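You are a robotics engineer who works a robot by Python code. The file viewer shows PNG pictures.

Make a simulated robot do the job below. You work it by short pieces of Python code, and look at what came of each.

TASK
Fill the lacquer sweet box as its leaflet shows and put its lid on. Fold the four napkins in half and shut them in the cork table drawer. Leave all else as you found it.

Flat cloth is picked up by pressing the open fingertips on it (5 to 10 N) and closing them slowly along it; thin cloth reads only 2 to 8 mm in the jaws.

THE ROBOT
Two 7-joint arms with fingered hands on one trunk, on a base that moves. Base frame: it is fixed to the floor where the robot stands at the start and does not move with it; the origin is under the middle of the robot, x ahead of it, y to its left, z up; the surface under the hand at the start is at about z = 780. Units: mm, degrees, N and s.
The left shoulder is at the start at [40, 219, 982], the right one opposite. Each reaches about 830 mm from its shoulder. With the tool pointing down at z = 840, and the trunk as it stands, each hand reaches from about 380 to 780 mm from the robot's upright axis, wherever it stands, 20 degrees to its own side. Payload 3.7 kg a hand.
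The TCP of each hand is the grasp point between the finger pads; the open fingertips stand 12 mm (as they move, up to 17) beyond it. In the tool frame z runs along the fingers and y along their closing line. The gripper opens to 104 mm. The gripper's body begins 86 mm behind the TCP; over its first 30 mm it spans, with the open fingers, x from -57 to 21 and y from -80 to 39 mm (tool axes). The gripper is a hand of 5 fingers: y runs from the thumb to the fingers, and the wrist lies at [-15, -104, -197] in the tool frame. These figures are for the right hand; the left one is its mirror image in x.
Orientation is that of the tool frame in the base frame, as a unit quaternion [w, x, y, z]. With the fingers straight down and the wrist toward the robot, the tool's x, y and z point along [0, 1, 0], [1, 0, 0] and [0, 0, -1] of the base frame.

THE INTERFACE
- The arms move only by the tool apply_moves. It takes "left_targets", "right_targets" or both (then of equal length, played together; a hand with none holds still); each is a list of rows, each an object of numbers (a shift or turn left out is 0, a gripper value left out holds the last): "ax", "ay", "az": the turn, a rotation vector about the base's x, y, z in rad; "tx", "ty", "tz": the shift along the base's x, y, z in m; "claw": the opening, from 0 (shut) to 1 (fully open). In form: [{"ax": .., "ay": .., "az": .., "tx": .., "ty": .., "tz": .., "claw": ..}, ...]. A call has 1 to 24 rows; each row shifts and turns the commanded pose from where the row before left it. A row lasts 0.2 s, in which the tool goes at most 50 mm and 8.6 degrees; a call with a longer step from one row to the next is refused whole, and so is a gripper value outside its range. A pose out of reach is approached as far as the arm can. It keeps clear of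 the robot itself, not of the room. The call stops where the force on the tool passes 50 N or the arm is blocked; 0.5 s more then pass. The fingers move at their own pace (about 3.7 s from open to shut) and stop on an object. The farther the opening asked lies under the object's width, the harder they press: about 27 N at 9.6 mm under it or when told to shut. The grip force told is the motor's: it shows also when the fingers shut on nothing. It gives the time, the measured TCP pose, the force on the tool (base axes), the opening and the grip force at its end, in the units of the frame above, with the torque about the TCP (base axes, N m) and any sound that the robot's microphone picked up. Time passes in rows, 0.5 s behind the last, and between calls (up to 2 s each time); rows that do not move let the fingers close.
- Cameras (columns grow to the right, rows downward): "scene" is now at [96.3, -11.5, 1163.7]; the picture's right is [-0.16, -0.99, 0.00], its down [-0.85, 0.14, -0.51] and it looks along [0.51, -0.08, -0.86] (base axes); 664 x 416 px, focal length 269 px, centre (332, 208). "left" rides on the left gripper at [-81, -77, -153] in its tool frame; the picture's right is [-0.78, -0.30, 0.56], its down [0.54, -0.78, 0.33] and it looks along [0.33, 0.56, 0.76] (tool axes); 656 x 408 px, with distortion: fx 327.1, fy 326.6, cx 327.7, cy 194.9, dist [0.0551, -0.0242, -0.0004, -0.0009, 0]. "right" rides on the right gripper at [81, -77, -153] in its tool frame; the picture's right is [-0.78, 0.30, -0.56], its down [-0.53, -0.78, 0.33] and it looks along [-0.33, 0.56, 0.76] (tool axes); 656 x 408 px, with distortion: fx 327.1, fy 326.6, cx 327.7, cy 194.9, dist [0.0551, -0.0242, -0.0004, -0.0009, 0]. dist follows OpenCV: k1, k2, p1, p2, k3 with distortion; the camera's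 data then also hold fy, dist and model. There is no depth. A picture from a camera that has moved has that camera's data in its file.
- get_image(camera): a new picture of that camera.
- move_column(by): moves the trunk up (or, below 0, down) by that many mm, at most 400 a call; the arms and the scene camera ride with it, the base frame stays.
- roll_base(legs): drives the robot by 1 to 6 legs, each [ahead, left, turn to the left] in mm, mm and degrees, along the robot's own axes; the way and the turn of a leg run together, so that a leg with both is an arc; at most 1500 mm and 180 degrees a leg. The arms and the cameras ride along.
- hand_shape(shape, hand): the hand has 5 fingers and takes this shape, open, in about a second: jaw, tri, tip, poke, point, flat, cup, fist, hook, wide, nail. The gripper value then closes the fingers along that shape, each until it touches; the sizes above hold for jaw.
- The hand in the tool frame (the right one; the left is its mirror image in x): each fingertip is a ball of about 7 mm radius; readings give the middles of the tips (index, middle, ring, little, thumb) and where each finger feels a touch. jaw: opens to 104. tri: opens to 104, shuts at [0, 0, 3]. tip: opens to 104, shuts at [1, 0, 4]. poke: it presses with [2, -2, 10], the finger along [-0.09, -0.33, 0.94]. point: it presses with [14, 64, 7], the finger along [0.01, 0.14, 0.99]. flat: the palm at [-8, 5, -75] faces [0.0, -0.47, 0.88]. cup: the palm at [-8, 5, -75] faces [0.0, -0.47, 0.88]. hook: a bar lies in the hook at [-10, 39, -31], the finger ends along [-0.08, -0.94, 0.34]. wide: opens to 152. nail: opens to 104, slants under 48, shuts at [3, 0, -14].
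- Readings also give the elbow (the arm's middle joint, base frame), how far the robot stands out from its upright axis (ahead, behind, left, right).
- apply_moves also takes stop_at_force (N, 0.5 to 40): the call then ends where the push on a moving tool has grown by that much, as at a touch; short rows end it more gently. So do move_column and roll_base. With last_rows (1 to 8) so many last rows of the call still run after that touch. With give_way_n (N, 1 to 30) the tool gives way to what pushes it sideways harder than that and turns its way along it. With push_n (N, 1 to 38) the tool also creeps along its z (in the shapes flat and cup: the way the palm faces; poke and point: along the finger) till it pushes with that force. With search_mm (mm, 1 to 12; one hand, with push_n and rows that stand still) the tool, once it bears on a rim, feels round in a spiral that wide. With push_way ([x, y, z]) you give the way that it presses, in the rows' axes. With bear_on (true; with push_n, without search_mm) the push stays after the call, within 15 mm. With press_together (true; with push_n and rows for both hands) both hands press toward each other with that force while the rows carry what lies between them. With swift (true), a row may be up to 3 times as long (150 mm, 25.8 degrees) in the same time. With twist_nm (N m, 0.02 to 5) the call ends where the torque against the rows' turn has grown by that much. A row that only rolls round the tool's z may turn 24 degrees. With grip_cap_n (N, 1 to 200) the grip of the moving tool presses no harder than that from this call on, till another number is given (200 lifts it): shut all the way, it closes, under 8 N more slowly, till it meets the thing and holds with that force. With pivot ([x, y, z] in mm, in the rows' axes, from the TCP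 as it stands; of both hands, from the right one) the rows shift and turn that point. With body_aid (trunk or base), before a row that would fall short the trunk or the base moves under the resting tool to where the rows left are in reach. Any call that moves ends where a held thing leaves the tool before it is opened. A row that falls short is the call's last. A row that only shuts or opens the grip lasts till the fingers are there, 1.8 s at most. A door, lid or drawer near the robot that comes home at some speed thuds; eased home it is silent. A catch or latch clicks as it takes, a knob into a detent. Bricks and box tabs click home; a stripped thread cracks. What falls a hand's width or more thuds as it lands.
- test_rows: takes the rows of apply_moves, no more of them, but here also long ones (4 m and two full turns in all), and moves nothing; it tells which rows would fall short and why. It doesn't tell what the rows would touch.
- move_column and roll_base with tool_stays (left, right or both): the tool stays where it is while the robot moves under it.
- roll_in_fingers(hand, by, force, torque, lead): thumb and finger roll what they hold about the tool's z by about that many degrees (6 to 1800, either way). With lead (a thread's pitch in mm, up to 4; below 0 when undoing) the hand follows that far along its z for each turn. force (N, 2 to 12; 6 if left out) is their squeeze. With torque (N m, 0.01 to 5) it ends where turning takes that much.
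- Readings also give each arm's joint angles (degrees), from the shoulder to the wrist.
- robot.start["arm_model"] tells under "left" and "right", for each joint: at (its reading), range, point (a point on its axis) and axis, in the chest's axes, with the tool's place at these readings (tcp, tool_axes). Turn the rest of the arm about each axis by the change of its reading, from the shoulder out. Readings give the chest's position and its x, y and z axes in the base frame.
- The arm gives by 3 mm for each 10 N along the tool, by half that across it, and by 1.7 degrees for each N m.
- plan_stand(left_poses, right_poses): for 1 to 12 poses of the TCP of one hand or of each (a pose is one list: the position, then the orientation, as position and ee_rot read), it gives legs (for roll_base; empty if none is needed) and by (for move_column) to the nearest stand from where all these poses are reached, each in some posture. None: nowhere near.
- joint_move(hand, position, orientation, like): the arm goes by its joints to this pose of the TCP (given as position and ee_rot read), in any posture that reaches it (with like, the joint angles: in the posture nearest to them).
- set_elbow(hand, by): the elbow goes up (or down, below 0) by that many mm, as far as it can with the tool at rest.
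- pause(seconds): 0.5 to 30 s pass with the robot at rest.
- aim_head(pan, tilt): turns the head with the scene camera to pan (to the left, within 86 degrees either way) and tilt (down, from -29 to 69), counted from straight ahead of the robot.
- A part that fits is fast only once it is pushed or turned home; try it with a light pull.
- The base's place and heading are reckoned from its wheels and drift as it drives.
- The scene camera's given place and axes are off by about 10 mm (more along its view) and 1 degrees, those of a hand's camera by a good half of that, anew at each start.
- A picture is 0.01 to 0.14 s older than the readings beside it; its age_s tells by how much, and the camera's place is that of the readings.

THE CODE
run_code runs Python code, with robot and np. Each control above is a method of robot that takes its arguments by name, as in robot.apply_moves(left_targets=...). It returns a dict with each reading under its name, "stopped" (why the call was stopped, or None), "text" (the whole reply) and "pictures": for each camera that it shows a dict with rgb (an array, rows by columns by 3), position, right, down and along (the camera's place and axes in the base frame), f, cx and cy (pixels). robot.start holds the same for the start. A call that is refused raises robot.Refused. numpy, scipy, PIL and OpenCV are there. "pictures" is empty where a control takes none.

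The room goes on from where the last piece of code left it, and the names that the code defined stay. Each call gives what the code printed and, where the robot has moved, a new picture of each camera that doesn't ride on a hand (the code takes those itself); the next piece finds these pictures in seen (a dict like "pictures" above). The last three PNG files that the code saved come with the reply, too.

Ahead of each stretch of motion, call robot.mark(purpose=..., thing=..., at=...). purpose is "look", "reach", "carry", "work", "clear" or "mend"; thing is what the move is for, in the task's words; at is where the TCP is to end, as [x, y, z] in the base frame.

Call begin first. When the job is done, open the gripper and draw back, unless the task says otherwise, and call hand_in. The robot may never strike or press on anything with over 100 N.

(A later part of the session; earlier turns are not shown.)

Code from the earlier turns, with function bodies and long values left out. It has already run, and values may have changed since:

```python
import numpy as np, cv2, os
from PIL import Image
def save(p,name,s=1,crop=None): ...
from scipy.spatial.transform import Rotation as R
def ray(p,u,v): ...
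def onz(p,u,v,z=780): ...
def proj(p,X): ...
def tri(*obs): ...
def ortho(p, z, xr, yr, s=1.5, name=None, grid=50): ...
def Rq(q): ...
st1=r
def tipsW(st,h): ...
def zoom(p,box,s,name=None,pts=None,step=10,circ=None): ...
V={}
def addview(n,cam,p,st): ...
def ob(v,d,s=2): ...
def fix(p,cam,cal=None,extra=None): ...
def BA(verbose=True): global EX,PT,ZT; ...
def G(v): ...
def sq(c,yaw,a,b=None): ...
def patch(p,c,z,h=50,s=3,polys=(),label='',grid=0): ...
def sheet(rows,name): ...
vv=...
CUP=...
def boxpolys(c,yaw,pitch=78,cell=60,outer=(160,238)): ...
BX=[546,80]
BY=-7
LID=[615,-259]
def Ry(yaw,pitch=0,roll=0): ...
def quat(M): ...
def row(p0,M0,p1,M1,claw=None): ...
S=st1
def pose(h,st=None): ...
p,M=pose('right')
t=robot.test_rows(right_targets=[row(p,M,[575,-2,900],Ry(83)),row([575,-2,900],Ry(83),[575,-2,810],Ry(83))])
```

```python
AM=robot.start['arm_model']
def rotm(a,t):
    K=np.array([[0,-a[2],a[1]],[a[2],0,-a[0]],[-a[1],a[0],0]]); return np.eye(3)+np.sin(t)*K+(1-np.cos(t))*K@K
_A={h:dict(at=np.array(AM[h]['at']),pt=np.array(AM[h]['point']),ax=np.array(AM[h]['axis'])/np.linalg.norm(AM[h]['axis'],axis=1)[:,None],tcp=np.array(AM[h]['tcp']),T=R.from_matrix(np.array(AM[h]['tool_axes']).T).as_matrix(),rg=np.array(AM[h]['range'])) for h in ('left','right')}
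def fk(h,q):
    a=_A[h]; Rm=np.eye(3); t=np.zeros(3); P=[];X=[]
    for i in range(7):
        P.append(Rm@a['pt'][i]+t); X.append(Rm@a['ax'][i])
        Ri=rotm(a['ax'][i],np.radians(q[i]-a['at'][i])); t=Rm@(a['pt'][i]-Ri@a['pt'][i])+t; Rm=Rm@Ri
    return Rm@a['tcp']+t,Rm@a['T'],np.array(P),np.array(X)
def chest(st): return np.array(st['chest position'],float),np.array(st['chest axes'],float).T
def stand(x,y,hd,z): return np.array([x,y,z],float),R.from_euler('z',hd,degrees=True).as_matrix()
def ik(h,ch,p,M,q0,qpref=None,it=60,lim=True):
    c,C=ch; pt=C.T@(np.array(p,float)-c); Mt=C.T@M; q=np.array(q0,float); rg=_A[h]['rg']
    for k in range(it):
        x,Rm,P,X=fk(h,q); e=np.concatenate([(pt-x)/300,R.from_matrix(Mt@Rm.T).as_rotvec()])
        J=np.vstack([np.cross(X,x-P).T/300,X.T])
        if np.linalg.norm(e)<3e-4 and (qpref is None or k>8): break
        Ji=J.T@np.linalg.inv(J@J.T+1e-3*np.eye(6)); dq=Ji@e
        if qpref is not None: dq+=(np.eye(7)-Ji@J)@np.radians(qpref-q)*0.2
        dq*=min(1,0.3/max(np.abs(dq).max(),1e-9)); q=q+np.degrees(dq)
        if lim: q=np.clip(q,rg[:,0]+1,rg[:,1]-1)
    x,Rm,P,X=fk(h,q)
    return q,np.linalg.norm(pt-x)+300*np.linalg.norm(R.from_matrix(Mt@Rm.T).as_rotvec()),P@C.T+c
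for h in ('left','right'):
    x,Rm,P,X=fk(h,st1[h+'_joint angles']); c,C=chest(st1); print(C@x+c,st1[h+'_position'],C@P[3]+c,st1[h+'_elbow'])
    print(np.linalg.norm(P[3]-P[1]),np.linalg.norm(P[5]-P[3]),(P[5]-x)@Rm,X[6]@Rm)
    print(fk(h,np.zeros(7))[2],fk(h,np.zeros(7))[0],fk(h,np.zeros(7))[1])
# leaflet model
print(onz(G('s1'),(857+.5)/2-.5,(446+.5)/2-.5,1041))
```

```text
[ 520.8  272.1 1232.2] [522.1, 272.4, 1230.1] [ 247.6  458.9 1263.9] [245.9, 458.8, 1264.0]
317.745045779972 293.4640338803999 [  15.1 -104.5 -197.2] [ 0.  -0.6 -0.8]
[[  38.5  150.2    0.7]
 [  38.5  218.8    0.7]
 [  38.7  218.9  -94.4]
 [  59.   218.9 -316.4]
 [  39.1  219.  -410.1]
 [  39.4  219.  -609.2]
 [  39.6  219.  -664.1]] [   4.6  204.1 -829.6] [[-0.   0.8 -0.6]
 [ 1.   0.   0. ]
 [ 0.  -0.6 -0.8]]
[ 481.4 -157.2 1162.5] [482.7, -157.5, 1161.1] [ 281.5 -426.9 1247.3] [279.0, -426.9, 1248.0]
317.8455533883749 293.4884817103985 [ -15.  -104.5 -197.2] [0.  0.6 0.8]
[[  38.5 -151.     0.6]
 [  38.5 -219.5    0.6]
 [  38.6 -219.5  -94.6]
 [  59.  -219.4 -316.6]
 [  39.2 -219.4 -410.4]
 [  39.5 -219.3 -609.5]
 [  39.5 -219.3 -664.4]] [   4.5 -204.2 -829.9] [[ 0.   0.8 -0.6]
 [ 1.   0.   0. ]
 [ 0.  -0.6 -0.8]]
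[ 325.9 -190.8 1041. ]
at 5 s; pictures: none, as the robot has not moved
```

```python
TL=np.array([394,226,1041.]);TR=np.array([326,-191,1041.]);BL=np.array([243,246,784.]);BR=np.array([175,-171,784.])
def dleaf(X):
    X=np.atleast_2d(X); e1=BR-BL; L1=np.linalg.norm(e1); e1=e1/L1; e2=TL-BL; e2=e2-e1*(e2@e1); L2=np.linalg.norm(e2); e2=e2/L2
    a=np.clip((X-BL)@e1,0,L1); b=np.clip((X-BL)@e2,0,L2)
    return np.linalg.norm(X-(BL+a[:,None]*e1+b[:,None]*e2),axis=1)
def spheres(h,P,p,M):
    s=1 if h=='right' else -1; L=[]
    for t in np.linspace(0,1,8): L.append((*(P[1]*(1-t)+P[3]*t),58,0))
    for t in np.linspace(0,1,10): L.append((*(P[3]*(1-t)+P[5]*t),55-8*t,1))
    for t in np.linspace(0,1,5): L.append((*(P[5]*(1-t)+(p+M@[-15*s,-10,-75])*t),45,2))
    L.append((*(p+M@[85*s,-80,-158]),28,3)); L.append((*(p+M@[45*s,-80,-158]),20,3))
    return np.array(L)
def clear(h,P,p,M):
    L=spheres(h,P,np.array(p,float),M); d=dleaf(L[:,:3])-L[:,3]; i=d.argmin(); return d[i],int(L[i,4])
# analytic IK over the swivel angle
def sols(h,ch,p,M,sw=np.arange(-20,141,5)):
    c,C=ch; a=_A[h]; _,T0,P0,X0=fk(h,np.zeros(7)); s=1 if h=='left' else -1
    Sh=P0[1]; W=C.T@(np.array(p)+M@np.array([15*s,-104.5,-197.2])-c); D=np.linalg.norm(W-Sh)
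    qq=np.linspace(8,143,136); dd=_DD[h]
    if D>dd.max() or D<dd.min(): return []
    q4=np.interp(-D,-dd,qq); R4=rotm(X0[3],np.radians(q4)); W0=R4@(P0[5]-P0[3])+P0[3]-Sh; E0=P0[3]-Sh
    def fr(w,e):
        a=w/np.linalg.norm(w); b=e-a*(e@a); b/=np.linalg.norm(b); return np.stack([a,b,np.cross(a,b)],1)
    F0=fr(W0,E0); n=(W-Sh)/D; dn=np.array([0,0,-1.])+n*n[2]; dn/=np.linalg.norm(dn); out=np.cross(n,dn)*s
    res=[]
    for w in sw:
        R3=fr(n,dn*np.cos(np.radians(w))+out*np.sin(np.radians(w)))@F0.T
        B=np.round(X0[:3]).T; sg=np.linalg.det(B); B2=B.copy(); B2[:,2]*=sg
        e=R.from_matrix(B2.T@R3@B2).as_euler('XYZ',degrees=True)
        cands=[e,np.array([e[0]+180,180-e[1],e[2]+180])]
        Rw=(R3@R4).T@(C.T@M)@T0.T
        b1=np.round(X0[4]);b2=np.round(X0[5]); Bw=np.stack([b1,b2,np.cross(b1,b2)],1); s7=np.sign(X0[6]@b1)
        f=R.from_matrix(Bw.T@Rw@Bw).as_euler('XYX',degrees=True)
        for e in cands:
            for g in (f,np.array([f[0]+180,-f[1],f[2]+180])):
                q=np.array([e[0],e[1],e[2]*sg,q4,g[0],g[1],g[2]*s7]); q=(q+180)%360-180
                m=np.minimum(q-a['rg'][:,0],a['rg'][:,1]-q).min()
                if m>0:
                    P=fk(h,q)[2]@C.T+c; res.append((w,q,m,P))
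    return res
_DD={h:np.array([np.linalg.norm(fk(h,[0,0,0,q,0,0,0])[2][5]-fk(h,np.zeros(7))[2][1]) for q in np.linspace(8,143,136)]) for h in ('left','right')}
import warnings; warnings.filterwarnings('ignore')
for h in ('left','right'):
    print(np.round(fk(h,np.zeros(7))[3],2))
    for w,q,m,P in sols(h,chest(st1),*pose(h,st1),sw=np.arange(40,101,10)): print(h,w,q,P[3],np.round(fk(h,q)[0]+chest(st1)[0]))
```

```text
[[ 0. -1. -0.]
 [ 1. -0.  0.]
 [-0. -0.  1.]
 [-0. -1. -0.]
 [-0. -0.  1.]
 [ 0. -1. -0.]
 [-0. -0.  1.]]
left 50 [  82.6   43.7  -37.8   97.9 -119.8  110.  -145.8] [ 279.8  429.6 1212.5] [ 522.  273. 1232.]
left 50 [  82.6   43.7  -37.8   97.9   60.2 -110.    34.2] [ 279.8  429.6 1212.5] [ 522.  273. 1232.]
left 60 [  89.9   48.9  -49.9   97.9 -112.6  103.  -142.2] [ 261.8  448.5 1239.9] [ 522.  273. 1232.]
left 60 [  89.9   48.9  -49.9   97.9   67.4 -103.    37.8] [ 261.8  448.5 1239.9] [ 522.  273. 1232.]
left 70 [  99.6   52.9  -64.3   97.9 -105.9   95.6 -139.6] [ 243.4  461.5 1270.2] [ 522.  273. 1232.]
left 70 [ 99.6  52.9 -64.3  97.9  74.1 -95.6  40.4] [ 243.4  461.5 1270.2] [ 522.  273. 1232.]
left 80 [ 111.4   55.1  -80.8   97.9  -99.6   88.  -137.9] [ 224.9  468.2 1302.5] [ 522.  273. 1232.]
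left 80 [111.4  55.1 -80.8  97.9  80.4 -88.   42.1] [ 224.9  468.2 1302.5] [ 522.  273. 1232.]
left 90 [ 124.1   55.2  -98.1   97.9  -93.4   80.2 -137. ] [ 207.1  468.4 1335.8] [ 522.  273. 1232.]
left 90 [124.1  55.2 -98.1  97.9  86.6 -80.2  43. ] [ 207.1  468.4 1335.8] [ 522.  273. 1232.]
left 90 [ -55.9  124.8   81.9   97.9  -93.4   80.2 -137. ] [ 207.2  468.4 1335.7] [ 522.  273. 1232.]
left 90 [-55.9 124.8  81.9  97.9  86.6 -80.2  43. ] [ 207.2  468.4 1335.7] [ 522.  273. 1232.]
left 100 [ 136.    53.1 -114.6   97.9  -87.1   72.4 -137. ] [ 190.4  462.2 1369. ] [ 522.  273. 1232.]
left 100 [ 136.    53.1 -114.6   97.9   92.9  -72.4   43. ] [ 190.4  462.2 1369. ] [ 522.  273. 1232.]
left 100 [ -44.   126.9   65.4   97.9  -87.1   72.4 -137. ] [ 190.5  462.1 1369. ] [ 522.  273. 1232.]
left 100 [-44.  126.9  65.4  97.9  92.9 -72.4  43. ] [ 190.5  462.1 1369. ] [ 522.  273. 1232.]
[[ 0. -1. -0.]
 [-1.  0. -0.]
 [ 0.  0. -1.]
 [-0. -1. -0.]
 [ 0.  0. -1.]
 [-0. -1. -0.]
 [ 0.  0. -1.]]
right 60 [  77.9   37.   -47.7  114.9 -122.9  110.4 -122.7] [ 301.3 -397.9 1185.6] [ 483. -158. 1163.]
right 60 [  77.9   37.   -47.7  114.9   57.1 -110.4   57.3] [ 301.3 -397.9 1185.6] [ 483. -158. 1163.]
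right 70 [  86.3   41.8  -58.9  114.9 -116.7  102.8 -118.1] [ 289.9 -417.7 1221.8] [ 483. -158. 1163.]
right 70 [  86.3   41.8  -58.9  114.9   63.3 -102.8   61.9] [ 289.9 -417.7 1221.8] [ 483. -158. 1163.]
right 80 [  96.5   45.2  -71.7  114.9 -111.3   94.8 -114.6] [ 276.7 -430.8 1260.4] [ 483. -158. 1163.]
right 80 [ 96.5  45.2 -71.7 114.9  68.7 -94.8  65.4] [ 276.7 -430.8 1260.4] [ 483. -158. 1163.]
right 90 [ 108.    46.8  -85.8  114.9 -106.3   86.6 -111.8] [ 261.9 -436.6 1300.2] [ 483. -158. 1163.]
right 90 [108.   46.8 -85.8 114.9  73.7 -86.6  68.2] [ 261.9 -436.6 1300.2] [ 483. -158. 1163.]
right 100 [ 119.8   46.4 -100.3  114.9 -101.7   78.1 -109.6] [ 246.2 -435.  1340.1] [ 483. -158. 1163.]
right 100 [ 119.8   46.4 -100.3  114.9   78.3  -78.1   70.4] [ 246.2 -435.  1340.1] [ 483. -158. 1163.]
right 100 [ -60.2  133.6   79.7  114.9 -101.7   78.1 -109.6] [ 246.3 -434.9 1340.1] [ 483. -158. 1163.]
right 100 [-60.2 133.6  79.7 114.9  78.3 -78.1  70.4] [ 246.3 -434.9 1340.1] [ 483. -158. 1163.]
at 5 s; pictures: none, as the robot has not moved
```

```python
def cell(i,j):
    t=np.radians(BY); return np.array(BX)+i*39*np.array([np.cos(t),np.sin(t)])+j*78*np.array([-np.sin(t),np.cos(t)])
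CELL=dict(white=cell(1,1),green=cell(1,0),yellow=cell(1,-1),blue=cell(-1,1),pink=cell(-1,0),orange=cell(-1,-1))
def rep(h,ch,p,yaw,sws=(50,70,90,110),pitch=0):
    M=Ry(yaw,pitch); ss=sols(h,ch,p,M,sws); o=[]
    for w in sws:
        s=[x for x in ss if x[0]==w and x[1][0]>-30]
        if not s: o.append('   --    '); continue
        br=''.join('A' if x[1][5]<0 else 'B' for x in s)
        o.append('%4d/%d %-2s'%(*clear(h,s[0][3],p,M),br))
    return ' '.join(o)+('  q4=%d'%ss[0][1][3] if ss else '')
def table(ch,h='right'):
    for c in CUP:
        for k in (-1,0,1):
            y=CUP[c][2]+90*k
            if -80<y<140: print('pick ',c.ljust(7),'%4d'%y,rep(h,ch,[*CUP[c][:2],805],y))
    for c in CELL:
        for y in (-97,-7,83):
            if (h=='right' and y>-50) or (h=='left' and y<50): print('place',c.ljust(7),'%4d'%y,rep(h,ch,[*CELL[c],813],y))
    for y in (-30,0,30,60): print('lid pick',y,rep(h,ch,[*LID,843],y),'| place',y+94.5,rep(h,ch,[*BX,851],y+94.5))
for s in ((40,150,20,1200),(40,200,35,1200)):
    print(s); table(stand(*s))
```

```text
(40, 150, 20, 1200)
pick  white    -73    --        --        --        --    
pick  white     17  -32/0 BA   -2/0 BA   29/0 BA   61/0 BA  q4=59
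pick  white    107    --        --        --        --    
pick  green    -20  -50/0 BA  -23/0 BA   23/0 BA   63/0 BA  q4=70
pick  green     70    --        --        --        --    
pick  orange   -10  -42/1 BA  -21/1 BA   -5/1 BA   30/1 BA  q4=111
pick  orange    80   -5/0 BA   22/1 BA   46/1 BA   76/1 BA  q4=80
pick  blue     -26  -43/1 A   -50/1 A   -44/1 A   -13/1 BA  q4=126
pick  blue      64  -11/1 BA    7/1 BA    --        --      q4=106
pick  yellow   -45    --        --        --        --      q4=129
pick  yellow    45    --       13/3 BA   13/3 BA   13/3 BA  q4=107
pick  yellow   135    --       53/1 BA   70/1 BA   85/1 BA  q4=84
pick  pink     -43    --        --        --        --      q4=136
pick  pink      47    --        --        --       75/2 BA  q4=110
place white     -7  -46/0 A   -23/0 BA   30/0 BA   60/1 BA  q4=97
place white     83  -45/0 BA  -19/0 BA   30/0 BA   72/0 BA  q4=80
place green     -7  -50/0 A   -44/0 BA   24/0 BA   60/1 BA  q4=106
place green     83  -54/0 BA  -35/0 BA   20/0 BA   72/0 BA  q4=85
place yellow    -7  -44/1 A   -23/1 BA   14/1 BA   53/1 BA  q4=112
place yellow    83  -35/0 BA  -14/0 BA   26/0 BA   73/0 BA  q4=86
place blue      -7  -52/0 A   -29/0 BA   -7/1 BA   -7/1 BA  q4=110
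place blue      83  -55/0 BA  -39/0 BA   25/0 BA   50/3 BA  q4=99
place pink      -7  -40/0 A   -51/0 A    -5/1 BA   -5/1 BA  q4=120
place pink      83  -36/0 BA  -21/0 BA   20/0 BA   53/3 BA  q4=104
place orange    -7  -50/1 A   -46/1 A   -18/1 BA   -6/1 BA  q4=126
place orange    83  -33/1 BA  -14/1 BA   12/1 BA   53/1 BA  q4=105
lid pick -30    7/1 BA   30/1 BA   54/1 BA   80/1 BA  q4=96 | place 64.5  -35/0 BA  -17/0 BA   38/0 A    48/3 A   q4=107
lid pick 0   28/1 A    52/1 BA   73/1 BA    --      q4=91 | place 94.5  -52/0 BA  -24/0 BA   37/0 BA   86/3 BA  q4=94
lid pick 30   37/0 BA   69/1 BA   92/1 BA  113/1 BA  q4=77 | place 124.5  -46/0 BA   -7/0 BA   44/0 BA   87/0 BA  q4=80
lid pick 60   12/0 BA   42/0 BA   70/0 BA   91/0 BA  q4=58 | place 154.5  -27/0 BA    8/0 BA   46/0 BA   83/0 BA  q4=68
(40, 200, 35, 1200)
pick  white    -73  -14/0 A    12/0 BA   41/0 BA   64/0 BA  q4=51
pick  white     17  -45/0 BA  -11/0 BA   31/0 BA   73/0 BA  q4=78
pick  white    107    --        --        --        --    
pick  green    -20  -52/0 BA  -35/0 BA   18/0 BA   68/0 BA  q4=81
pick  green     70    0/0 BA   15/0 BA   32/0 BA   49/0 BA  q4=33
pick  orange   -10    --      -48/1 BA  -39/1 BA    8/1 BA  q4=114
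pick  orange    80  -43/1 BABA  -27/1 BA    6/1 BA   48/1 BA  q4=80
pick  blue     -26    --        --        --      -37/1 A   q4=129
pick  blue      64    --      -29/1 BA  -19/1 BA    4/1 BA  q4=104
pick  yellow   -45    --        --        --      -47/1 A   q4=124
pick  yellow    45    --        --        --       13/3 BA  q4=96
pick  yellow   135    --        2/1 BA   22/1 BA   47/1 BA  q4=78
pick  pink     -43    --        --        --        --      q4=124
pick  pink      47    --        --        --        --      q4=93
place white     -7  -49/0 A   -27/0 BA   31/0 BA   62/1 BA  q4=114
place white     83  -48/0 BA  -32/0 BA   28/0 BA   79/0 BA  q4=94
place green     -7  -55/0 A   -42/0 BA   14/0 BA   58/1 BA  q4=119
place green     83  -44/0 BA  -42/0 BA   14/0 BA   75/0 BA  q4=95
place yellow    -7  -45/1 A     --        --        --      q4=121
place yellow    83  -56/0 BA  -42/1 BA    --        --      q4=92
place blue      -7  -54/0 A   -33/0 A    -7/1 BA   -7/1 BA  q4=126
place blue      83  -43/0 BA  -44/0 BA   16/0 BA   50/3 BA  q4=112
place pink      -7  -50/1 A   -53/1 A   -13/1 A    -6/1 A   q4=132
place pink      83  -49/1 BA  -48/1 BA    --        --      q4=112
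place orange    -7    --        --        --        --      q4=134
place orange    83  -44/1 BABA  -46/1 BA  -20/1 BA   34/1 BA  q4=109
lid pick -30  -43/1 BABA  -17/1 BA   18/1 BA   54/1 BA  q4=94 | place 64.5  -52/1 BA  -48/1 BA    --       48/3 BA  q4=116
lid pick 0  -25/1 BA    3/1 A    33/1 A    63/1 A   q4=86 | place 94.5  -41/0 BA  -47/0 BA   29/0 BA   86/3 BA  q4=104
lid pick 30  -19/1 BABA   13/1 BA   44/1 BA   75/1 BA  q4=70 | place 124.5  -49/0 BA  -20/0 BA   40/0 BA   92/0 BA  q4=93
lid pick 60  -41/0 BABA   -5/0 BA   29/0 BA   60/0 BA  q4=48 | place 154.5    --        0/0 BA   47/0 BA   90/0 BA  q4=85
at 5 s; pictures: none, as the robot has not moved
```

```python
TH=np.radians(-9.5); EU=np.array([np.cos(TH),np.sin(TH)]); EV=np.array([-np.sin(TH),np.cos(TH)])
def uv2(u,v): return u*EU+v*EV
def touv(p): return np.array([np.array(p[:2])@EU,np.array(p[:2])@EV])
J=[('pw',CUP['white'][:2]+[805],[17]),('pg',CUP['green'][:2]+[805],[-20]),('py',CUP['yellow'][:2]+[805],[45,135]),('pp',CUP['pink'][:2]+[805],[47,137]),('pb',CUP['blue'][:2]+[805],[64]),('po',CUP['orange'][:2]+[805],[80])]
J+=[('q'+c[0],[*CELL[c],813],[-7] if c in('white','green','yellow') else [83]) for c in CELL]
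J+=[('pl',[*LID,843],[-10]),('ql',[*BX,851],[84.5])]
def best(h,ch,p,yaws,br,sws=(80,95,110,125)):
    b=None
    for y in yaws:
        M=Ry(y)
        for w,q,m,P in sols(h,ch,p,M,sws):
            if q[0]<-30 or (q[5]<0)!=(br=='A') or m<5 or q[3]<20: continue
            c=clear(h,P,p,M)[0]
            if c>=min(35,12 if y==45 else 35) and (b is None or w<b[0]): b=(w,y,int(m))
    return b
for u0 in (10,):
  for v0 in (50,100,150,200):
    for hd in (-10,5,20,35):
        ch=stand(*uv2(u0,v0),hd,1233)
        for br in 'A':
            o=[best('right',ch,p,y,br) for n,p,y in J]
            print(u0,v0,hd,br,' '.join('%s:%s'%(j[0],'---' if b is None else '%3d'%b[0]) for j,b in zip(J,o)))
```

```text
10 50 -10 A pw:--- pg:--- py: 80 pp: 80 pb: 95 po:110 qw:--- qg:--- qy:--- qb:--- qp:125 qo:110 pl: 80 ql: 95
10 50 5 A pw:--- pg:--- py: 80 pp: 80 pb: 80 po: 80 qw:--- qg:110 qy:110 qb: 95 qp: 95 qo: 95 pl: 80 ql: 95
10 50 20 A pw:--- pg: 95 py: 80 pp:--- pb: 80 po: 80 qw: 95 qg: 95 qy: 95 qb: 95 qp: 95 qo: 80 pl: 80 ql: 80
10 50 35 A pw: 80 pg: 95 py:--- pp: 95 pb:--- po: 80 qw: 80 qg: 95 qy: 95 qb: 95 qp: 95 qo: 80 pl:110 ql: 80
10 100 -10 A pw:--- pg:--- py: 80 pp: 80 pb:125 po:--- qw:--- qg:--- qy:125 qb:125 qp:110 qo:125 pl: 80 ql: 95
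10 100 5 A pw:--- pg:110 py: 80 pp: 80 pb: 95 po: 80 qw:110 qg:110 qy:110 qb: 95 qp: 95 qo:110 pl: 80 ql: 95
10 100 20 A pw: 95 pg: 95 py: 80 pp:110 pb: 95 po: 80 qw: 95 qg: 95 qy: 95 qb: 95 qp: 95 qo: 95 pl: 80 ql: 95
10 100 35 A pw: 80 pg: 95 py:110 pp:110 pb:125 po: 80 qw: 95 qg: 95 qy: 95 qb: 95 qp: 95 qo: 95 pl: 95 ql: 95
10 150 -10 A pw:--- pg:--- py: 80 pp: 80 pb:--- po:--- qw:--- qg:--- qy:125 qb:125 qp:110 qo:125 pl: 80 ql: 95
10 150 5 A pw:--- pg:110 py: 80 pp: 80 pb:125 po: 95 qw:110 qg:110 qy:110 qb: 95 qp:110 qo:110 pl: 80 ql: 95
10 150 20 A pw: 95 pg: 95 py: 80 pp:110 pb:110 po: 95 qw: 95 qg: 95 qy:110 qb: 95 qp: 95 qo:110 pl: 80 ql: 95
10 150 35 A pw: 80 pg: 95 py: 80 pp:110 pb:125 po:--- qw: 95 qg: 95 qy:110 qb: 95 qp: 95 qo:125 pl: 80 ql: 95
10 200 -10 A pw:--- pg:--- py: 80 pp: 80 pb:--- po:--- qw:--- qg:--- qy:--- qb:110 qp:125 qo:125 pl: 95 ql: 95
10 200 5 A pw:110 pg:110 py: 80 pp: 80 pb:--- po:110 qw:110 qg:110 qy:125 qb:110 qp:110 qo:110 pl: 80 ql: 95
10 200 20 A pw: 95 pg: 95 py: 80 pp: 80 pb:125 po:110 qw: 95 qg: 95 qy:110 qb: 95 qp:110 qo:110 pl: 95 ql: 95
10 200 35 A pw: 95 pg: 95 py:125 pp:110 pb:--- po:--- qw: 95 qg: 95 qy:--- qb: 95 qp:110 qo:125 pl: 95 ql: 95
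at 5 s; pictures: none, as the robot has not moved
```

```python
ch=stand(*uv2(10,120),21,1230); print(ch[0])
for n,p,ys in J+[('qw',[*CELL['white'],813],[83]),('qy',[*CELL['yellow'],813],[83]),('pl',[*LID,843],[0,15]),('ql',[*BX,851],[94.5,110])]:
    for y in ys:
        for w,q,m,P in sols('right',ch,p,Ry(y),(100,115)):
            if q[0]>-20 and q[5]>0: print(n,y,w,np.round(q),'clr %d/%d'%clear('right',P,p,Ry(y)),'elb',np.round(P[3]))
```

```text
[  29.7  116.7 1230. ]
pw 17 100 [  70.   29.  -98.   48. -119.   33. -136.] clr 59/0 elb [ 444. -104. 1129.]
pw 17 115 [  76.   27. -115.   48. -110.   28. -131.] clr 77/0 elb [ 452.  -94. 1153.]
pg -20 100 [  66.   46.  -93.   63. -138.   51.  -97.] clr 60/0 elb [ 420. -199. 1133.]
pg -20 115 [  76.   44. -114.   63. -130.   45.  -90.] clr 86/0 elb [ 434. -187. 1165.]
py 45 115 [ 104.  114. -145.  107.  -76.   21.  130.] clr 13/3 elb [ 148. -389. 1186.]
py 135 100 [ -8.  74. -17.  84. -71.  83.  54.] clr 91/1 elb [ 259. -356. 1138.]
py 135 115 [ 21.  82. -58.  84. -59.  73.  50.] clr 103/1 elb [ 285. -355. 1179.]
pp 47 115 [  97.  140. -139.  112.  -69.   33.  102.] clr 75/2 elb [   8. -358. 1185.]
pp 137 115 [ 106.  111. -145.  101.  -73.   74.   47.] clr 64/2 elb [ 163. -389. 1185.]
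pb 64 100 [-12.  75. -20. 104. -89.  32. 140.] clr 36/1 elb [ 254. -358. 1139.]
pb 64 115 [ 33.  83. -75. 104. -77.  19. 136.] clr 47/1 elb [ 290. -354. 1186.]
po 80 100 [ 38.  70. -64.  78. -61.  47. 103.] clr 77/1 elb [ 328. -317. 1137.]
po 80 115 [  65.   71. -102.   78.  -43.   39.   94.] clr 97/1 elb [ 351. -310. 1176.]
qw -7 100 [  73.   30. -108.   88. -145.   71.  -72.] clr 57/1 elb [ 448. -108. 1144.]
qw -7 115 [  84.   25. -124.   88. -138.   64.  -63.] clr 59/1 elb [ 459.  -83. 1187.]
qg -7 100 [  70.   44. -106.   99. -150.   70.  -74.] clr 58/1 elb [ 430. -184. 1144.]
qg -7 115 [  84.   39. -125.   99. -145.   63.  -63.] clr 62/1 elb [ 449. -157. 1191.]
qy -7 100 [  63.   57.  -99.  106. -155.   66.  -79.] clr 49/1 elb [ 392. -254. 1144.]
qy -7 115 [  82.   53. -125.  106. -152.   61.  -66.] clr 60/1 elb [ 419. -230. 1192.]
qb 83 100 [  70.   45. -103.   92.  -95.   28.  162.] clr 50/3 elb [ 428. -189. 1144.]
qb 83 115 [  83.   40. -123.   92.  -85.   17.  162.] clr 50/3 elb [ 446. -166. 1189.]
qp 83 100 [ 63.  57. -96.  98. -91.  30. 150.] clr 53/3 elb [ 392. -254. 1144.]
qp 83 115 [  82.   54. -122.   98.  -79.   18.  148.] clr 53/3 elb [ 417. -234. 1191.]
qo 83 100 [ 48.  69. -81. 101. -83.  34. 134.] clr 48/1 elb [ 343. -307. 1144.]
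qo 83 115 [  78.   67. -118.  101.  -68.   22.  128.] clr 55/3 elb [ 373. -292. 1191.]
pl -10 100 [  -9.   79.  -15.   93. -137.   41. -122.] clr 90/1 elb [ 263. -361. 1161.]
pl -10 115 [  59.   86.  -93.   93. -138.   33. -108.] clr 104/1 elb [ 290. -356. 1208.]
ql 84.5 100 [ 71.  57. -98.  93. -78.  35. 139.] clr 71/3 elb [ 401. -250. 1166.]
ql 84.5 115 [  88.   54. -123.   93.  -61.   25.  131.] clr 71/3 elb [ 420. -231. 1213.]
qw 83 100 [  70.   39. -100.   72.  -70.   34.  134.] clr 68/0 elb [ 436. -162. 1140.]
qw 83 115 [  80.   37. -118.   72.  -50.   26.  125.] clr 95/0 elb [ 449. -145. 1177.]
qy 83 100 [ 58.  62. -86.  82. -66.  40. 117.] clr 67/0 elb [ 375. -275. 1142.]
qy 83 115 [  77.   60. -114.   82.  -47.   31.  108.] clr 98/0 elb [ 397. -262. 1183.]
pl 0 100 [ -14.   78.   -9.   90. -127.   35. -140.] clr 98/1 elb [ 258. -363. 1161.]
pl 0 115 [  42.   87.  -77.   90. -129.   26. -126.] clr 111/1 elb [ 284. -359. 1207.]
pl 15 115 [  28.   87.  -62.   85.  -97.   19. -171.] clr 123/1 elb [ 281. -360. 1204.]
ql 94.5 100 [ 71.  55. -97.  88. -68.  41. 123.] clr 84/0 elb [ 408. -239. 1165.]
ql 94.5 115 [  87.   52. -121.   88.  -50.   32.  113.] clr 86/3 elb [ 425. -222. 1211.]
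ql 110 100 [ 73.  51. -98.  81. -59.  52. 103.] clr 84/0 elb [ 420. -218. 1164.]
ql 110 115 [  86.   48. -120.   81.  -42.   45.   94.] clr 114/3 elb [ 434. -202. 1206.]
at 5 s; pictures: none, as the robot has not moved
```

```python
def brief(r,hs=('right',)):
    global S
    S=r; print('t',r['time'],'stopped:',r['stopped'])
    for h in hs:
        p,M=pose(h,r); e=R.from_matrix(M@Ry(0).T).as_euler('ZYX',degrees=True)
        P=fk(h,r[h+'_joint angles'])[2]@chest(r)[1].T+chest(r)[0]
        print(h,p,'ypr',e,'F',r[h+'_contact_force'],'T',r[h+'_wrist_torque'],'w',r[h+'_width'],'g',r[h+'_finger_force'],'\n   q',r[h+'_joint angles'],'elb',r[h+'_elbow'],'clr %d/%d'%clear(h,P,p,M))
    known={'stopped','text','time','pictures','trunk travel left (down, up)','robot x, y, heading','stands out','chest position','chest axes','head pan, tilt'}
    for k in r:
        if k in known: continue
        if any(k==h+'_'+s for h in ('left','right') for s in ('position','ee_rot','contact_force','wrist_torque','width','finger_force','shape','fingertips','joint angles','elbow')): continue
        print('  ',k,':',r[k])
    print('   base',r['robot x, y, heading'],'chest',r['chest position'])
    return r
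robot.mark(purpose='reach',thing='white cup of sweets',at=[535,155,1161])
r=brief(robot.roll_base(legs=[[49,111,21]]),('left','right'))
r=brief(robot.hand_shape(shape='tri',hand='right')); print(r['right_fingertips'])
def snap(cam,n=None,s=2,name=None):
    p=robot.get_image(camera=cam)['pictures'][cam]
    if n: addview(n,cam,p,S)
    if s: save(p,name or cam+'.png',s)
    return p
snap('right','r2');snap('left','l2');
```

```text
t 6.8 stopped: None
left [ 410.7  564.6 1230. ] ypr [21.9  0.3  0.4] F [0.2, -0.3, -0.3] T [0.04, 0.01, 0.02] w 103.7 g 0.0 
   q [97.4, 52.1, -60.8, 98.0, 72.8, -97.5, 40.0] elb [84.9, 632.9, 1264.0] clr 390/3
right [ 534.3  151.  1161.3] ypr [21.8 -0.3  0. ] F [0.2, 0.1, -0.2] T [0.0, 0.01, 0.01] w 103.7 g 0.0 
   q [92.9, 44.2, -67.0, 115.0, -112.9, 97.8, -115.6] elb [446.0, -176.1, 1247.9] clr 140/0
   base [23.5, 119.2, 21.9] chest [30.6, 119.1, 1226.9]
t 7.7 stopped: None
right [ 534.4  149.5 1161.5] ypr [21.8 -0.3 -0.1] F [0.0, 0.2, 0.1] T [-0.03, 0.0, 0.0] w 102.3 g 0.1 
   q [92.9, 44.2, -67.0, 115.1, -112.9, 97.7, -115.6] elb [446.0, -176.1, 1247.9] clr 140/0
   base [23.6, 119.1, 21.9] chest [31.0, 117.7, 1227.1]
[[7.3, 57.7, 3.5], [-9.3, 59.3, 3.6], [-26.4, -7.1, -50.3], [-36.5, -10.1, -56.1], [0.0, -59.1, 1.9]]
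at 8 s; pictures: scene, right.png, left.png
```

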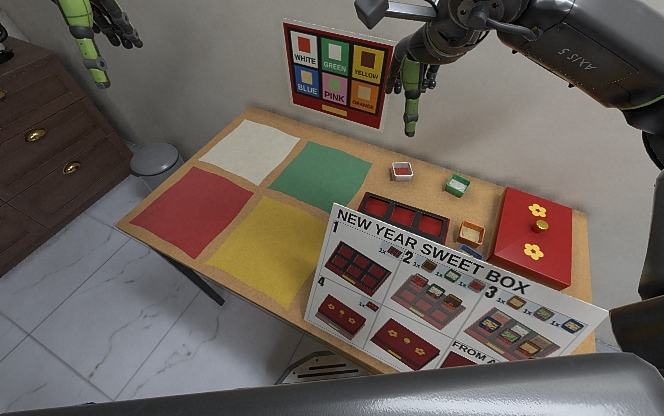

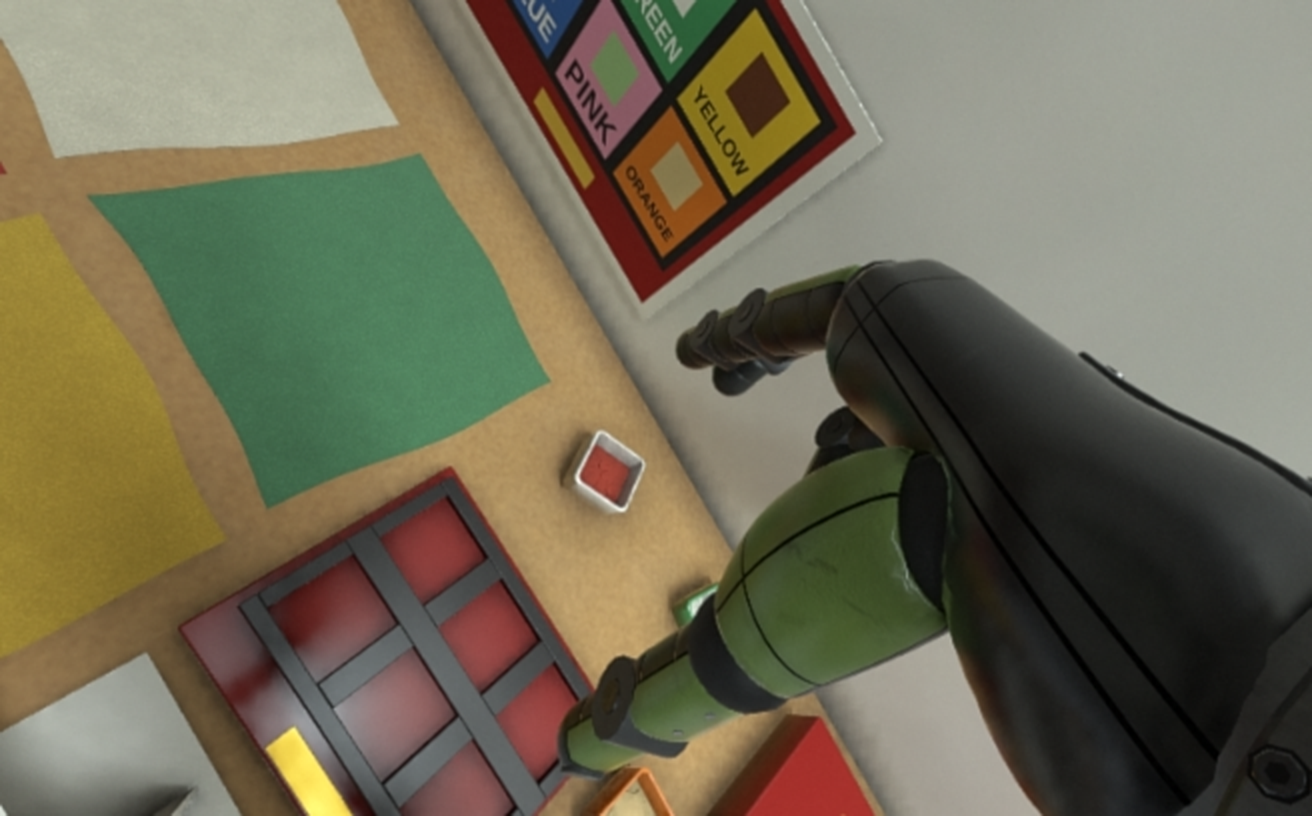

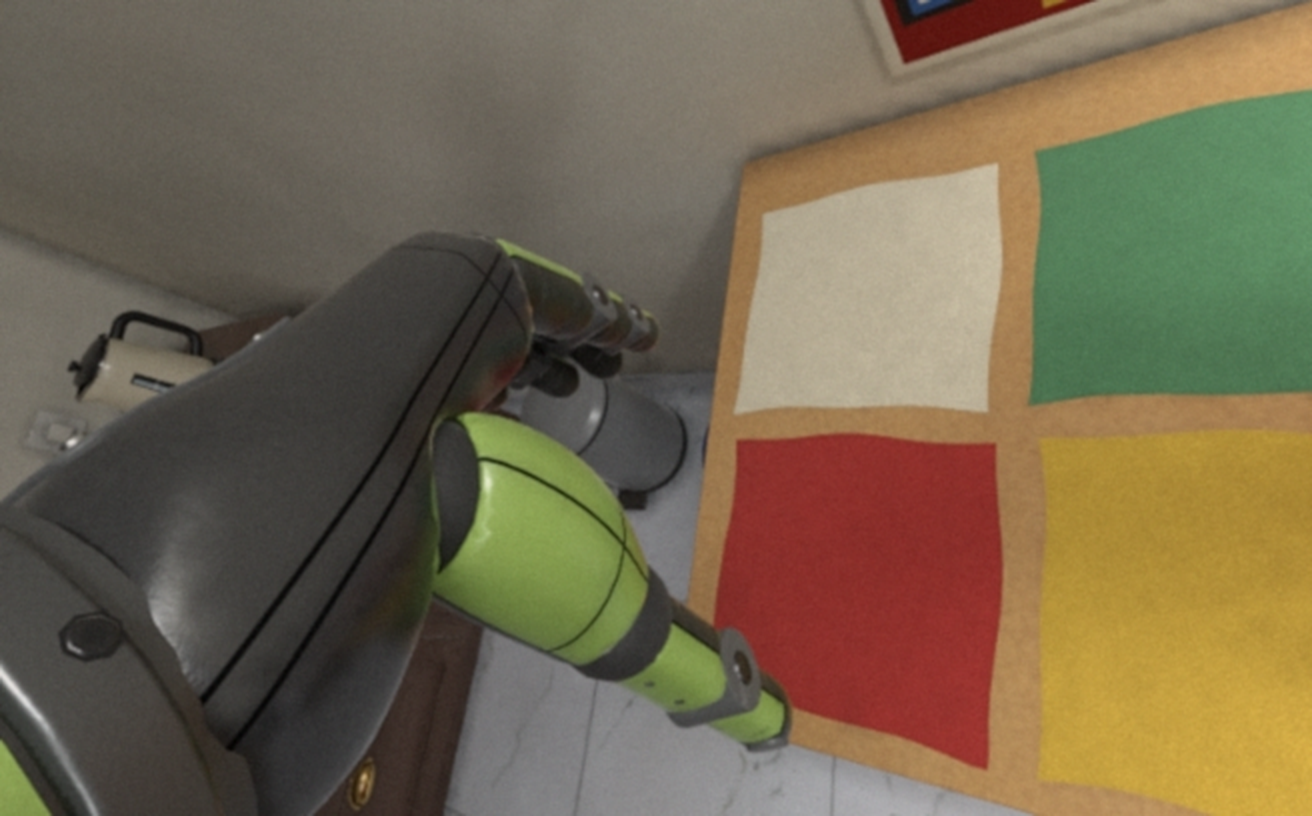

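```python
def pick_q(h,p,M,w,br='A',ch=None):
    s=[x for x in sols(h,ch or chest(S),p,M,[w]) if x[1][0]>-40 and (x[1][5]<0)==(br=='A')]
    return s[0][1] if s else None
def jpath(h,q1,n=11):
    q0=np.array(S[h+'_joint angles']); c,C=chest(S)
    for t in np.linspace(0,1,n):
        x,Rm,P,X=fk(h,q0*(1-t)+q1*t); p=C@x+c; M=C@Rm; P=P@C.T+c
        print('%.1f'%t,p,'u=%d'%touv(p)[0],'cam',p+M@[81,-77,-153],'elb',P[3],'clr %d/%d'%clear(h,P,p,M))
pt=[660,115,1080]; q1=pick_q('right',pt,Ry(18),108); print(q1); jpath('right',q1)
ps2=snap('scene','s2',0)
sheet([[patch(fix(V['r2'][1],'right'),BX,794,140,2.4,boxpolys(BX,BY),'r2'),patch(fix(V['r2'][1],'right'),CUP['white'],814,140,2.4,[sq(CUP['white'],17,57)],'r2')]],'a.png')
```

```text
[ 115.2   45.4 -116.7   94.8   75.1  -58.2   59.4]
0.0 [ 533.2  149.1 1162.5] u=501 cam [ 430.8  195.2 1315.1] elb [ 448.2 -175.6 1247.3] clr 140/0
0.1 [ 471.4  209.2 1155.6] u=430 cam [ 439.1  209.6 1342.3] elb [ 447.4 -176.  1255. ] clr 144/0
0.2 [ 419.   257.6 1184. ] u=370 cam [ 472.5  212.8 1360.1] elb [ 446.4 -176.6 1262.6] clr 146/2
0.3 [ 401.3  295.5 1236.3] u=347 cam [ 520.4  205.1 1352.6] elb [ 445.2 -177.4 1270.1] clr 153/0
0.4 [ 429.1  321.3 1289.1] u=370 cam [ 561.1  188.2 1316.4] elb [ 443.7 -178.4 1277.4] clr 157/0
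0.5 [ 494.5  330.1 1318.5] u=433 cam [ 575.4  167.3 1265. ] elb [ 441.9 -179.6 1284.7] clr 162/0
0.6 [ 575.9  317.4 1311.1] u=515 cam [ 560.4  151.4 1221.1] elb [ 439.8 -181.1 1291.9] clr 165/0
0.7 [ 647.3  282.6 1268.2] u=591 cam [ 531.9  147.7 1201.8] elb [ 437.6 -182.7 1299. ] clr 168/0
0.8 [ 688.7  230.8 1203.5] u=641 cam [ 514.6  156.3 1208.1] elb [ 435.  -184.6 1305.9] clr 171/0
0.9 [ 691.9  171.4 1135.4] u=654 cam [ 525.2  167.6 1225.3] elb [ 432.2 -186.7 1312.8] clr 174/0
1.0 [ 660.   114.3 1080.8] u=632 cam [ 561.7  167.6 1233.8] elb [ 429.2 -189.  1319.4] clr 177/0
at 8 s; pictures: a.png
```

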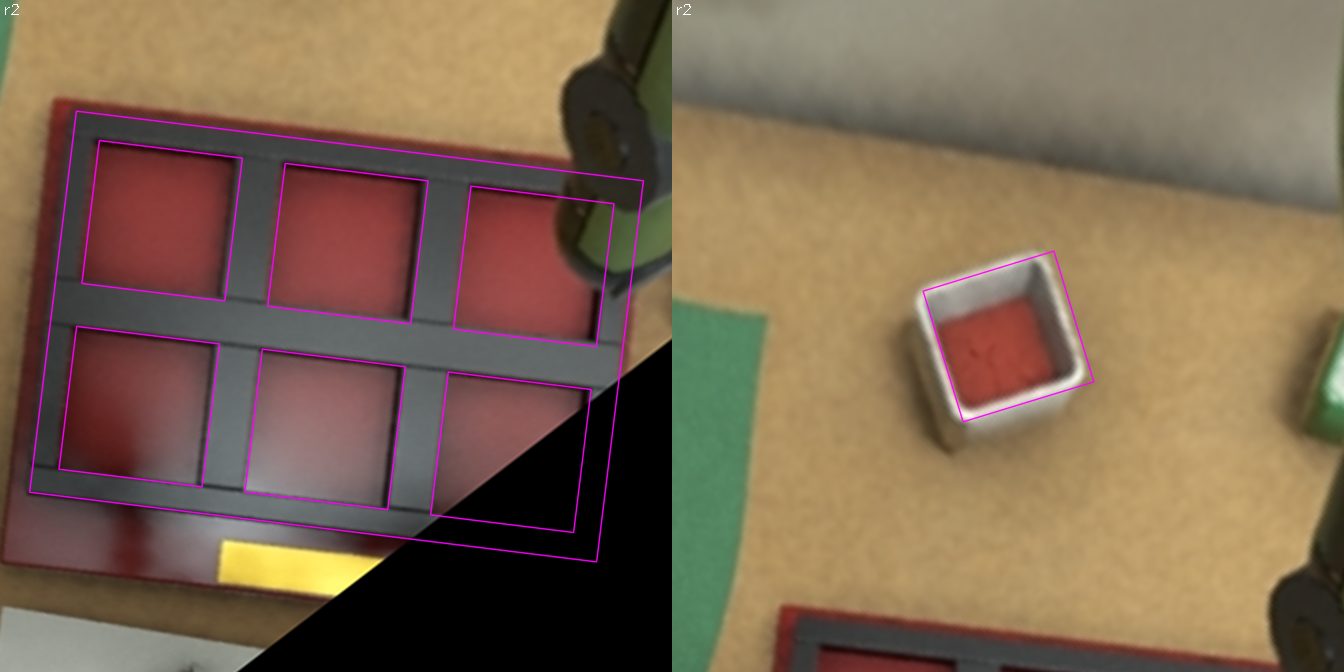

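```python
robot.mark(purpose='reach',thing='white cup of sweets',at=[749,104,805])
try:
    r=brief(robot.joint_move(hand='right',position=pt,orientation=quat(Ry(18)),like=[float(x) for x in q1]))
    snap('right','r3')
except robot.Refused as e: print('refused',e)
```

```text
t 13.0 stopped: None
right [ 660.2  114.9 1079.7] ypr [18.1  0.  -0.2] F [0.0, 0.1, 0.1] T [-0.01, 0.01, -0.01] w 102.1 g 0.0 
   q [111.9, 46.5, -111.7, 95.2, 73.1, -60.9, 58.7] elb [430.1, -192.9, 1308.0] clr 172/0
   base [23.6, 119.1, 21.9] chest [31.4, 117.6, 1227.6]
at 13 s; pictures: scene, right.png
```

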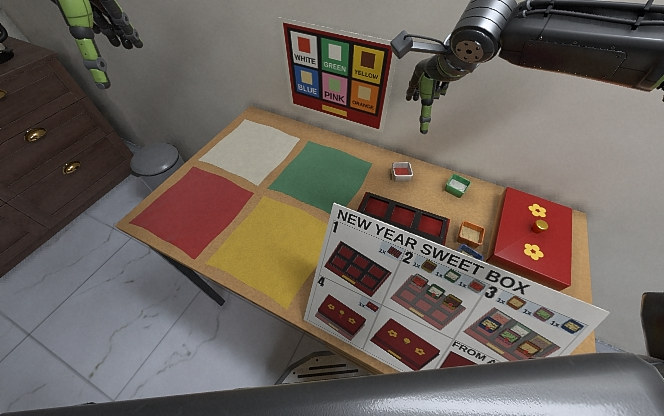

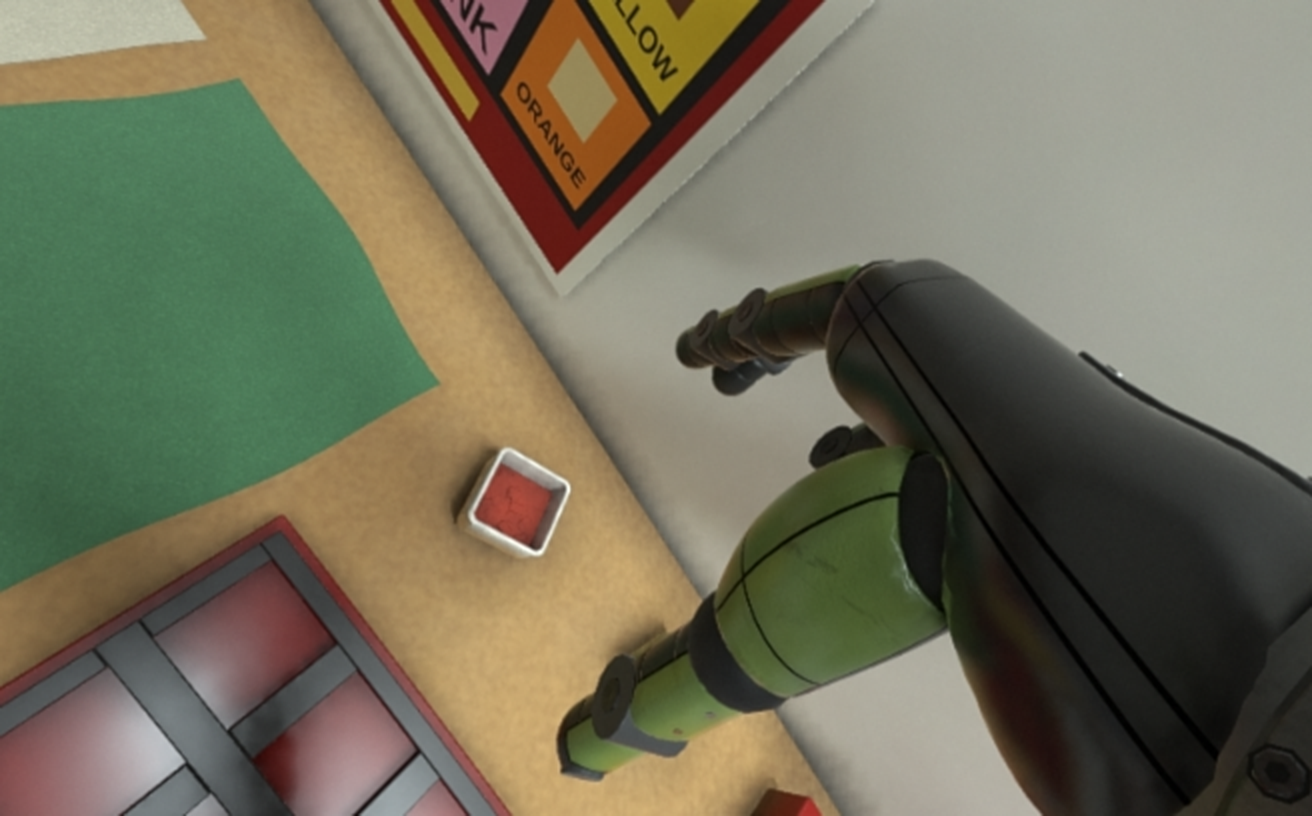

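```python
from scipy.spatial.transform import Slerp
def path(h,wps,v=40,w=7.5,claw=None,rnd=25,start=None,n=None):
    """wps: list of (pos,M). Rounded polyline, eased; returns rows and poses"""
    p0,M0=start or pose(h); Ps=[np.array(p0,float)]+[np.array(x[0],float) for x in wps]; Rs=[R.from_matrix(M0)]+[R.from_matrix(x[1]) for x in wps]
    d=[max(np.linalg.norm(Ps[i+1]-Ps[i])/v,np.degrees((Rs[i+1]*Rs[i].inv()).magnitude())/w,1e-3) for i in range(len(wps))]
    T=np.concatenate([[0],np.cumsum(d)]); sl=Slerp(T,R.concatenate(Rs)); Ps=np.array(Ps)
    def pos(t): return np.array([np.interp(t,T,Ps[:,k]) for k in range(3)])
    N=n or max(2,int(np.ceil(T[-1]+1)))
    wt=np.ones(N); 
    if N>2: wt[0]=wt[-1]=0.5
    ts=np.cumsum(wt)/wt.sum()*T[-1]; ts[-1]=T[-1]; rows=[];poses=[]; pp,pM=p0,M0
    for i,t in enumerate(ts):
        hw=min(rnd/v,t,T[-1]-t); p=np.mean([pos(t+hw*k) for k in np.linspace(-1,1,7)],0); M=sl(min(t,T[-1])).as_matrix()
        c=claw(t/T[-1]) if callable(claw) else claw
        rows.append(row(pp,pM,p,M,c)); poses.append((p,M)); pp,pM=p,M
    return rows,poses
def go(h,wps,v=40,w=7.5,claw=None,rnd=25,hold=0,test=True,**kw):
    rows,ps_=path(h,wps,v,w,claw,rnd); rows+= [dict(tx=0.0) for _ in range(hold)]
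    for i in range(0,len(rows),24):
        ch=rows[i:i+24]
        if test:
            t=robot.test_rows(**{h+'_targets':ch})
            if 'fall short' in t['text']: print('NOT MOVED:',t['text'][:400]); return None
        r=brief(robot.apply_moves(**{h+'_targets':ch},**kw),(h,))
        if r['stopped']: break
    return r
def swivel(h,st=None):
    st=st or S; P=fk(h,st[h+'_joint angles'])[2]; n=P[5]-P[1]; n/=np.linalg.norm(n); dn=np.array([0,0,-1.])+n*n[2]; dn/=np.linalg.norm(dn); out=np.cross(n,dn)*(1 if h=='left' else -1); e=P[3]-P[1]
    return np.degrees(np.arctan2(e@out,e@dn))
print(swivel('right'))
r=go('right',[([745,104,960],Ry(17)),([749,105,880],Ry(17))],claw=0.78); print(swivel('right'))
p=snap('right','r4')
sheet([[patch(fix(V[v][1],'right'),CUP['white'],814,60,4,[sq(CUP['white'],17,57)],v) for v in ('r2','r3','r4')]],'a.png')
```

```text
104.35132310068578
t 14.8 stopped: None
right [749.1 105.2 880. ] ypr [17.  -0.   0.3] F [0.0, -0.1, 0.1] T [0.01, 0.0, 0.01] w 79.6 g 0.1 
   q [86.8, 34.9, -115.9, 63.2, 68.4, -35.4, 53.3] elb [458.9, -126.9, 1204.0] clr 114/0
   right joints allow a turn about the tool's z of : [70.0, -10.0]
   base [23.6, 119.1, 21.9] chest [31.6, 118.1, 1227.0]
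113.1229833981342
at 15 s; pictures: scene, right.png, a.png
```

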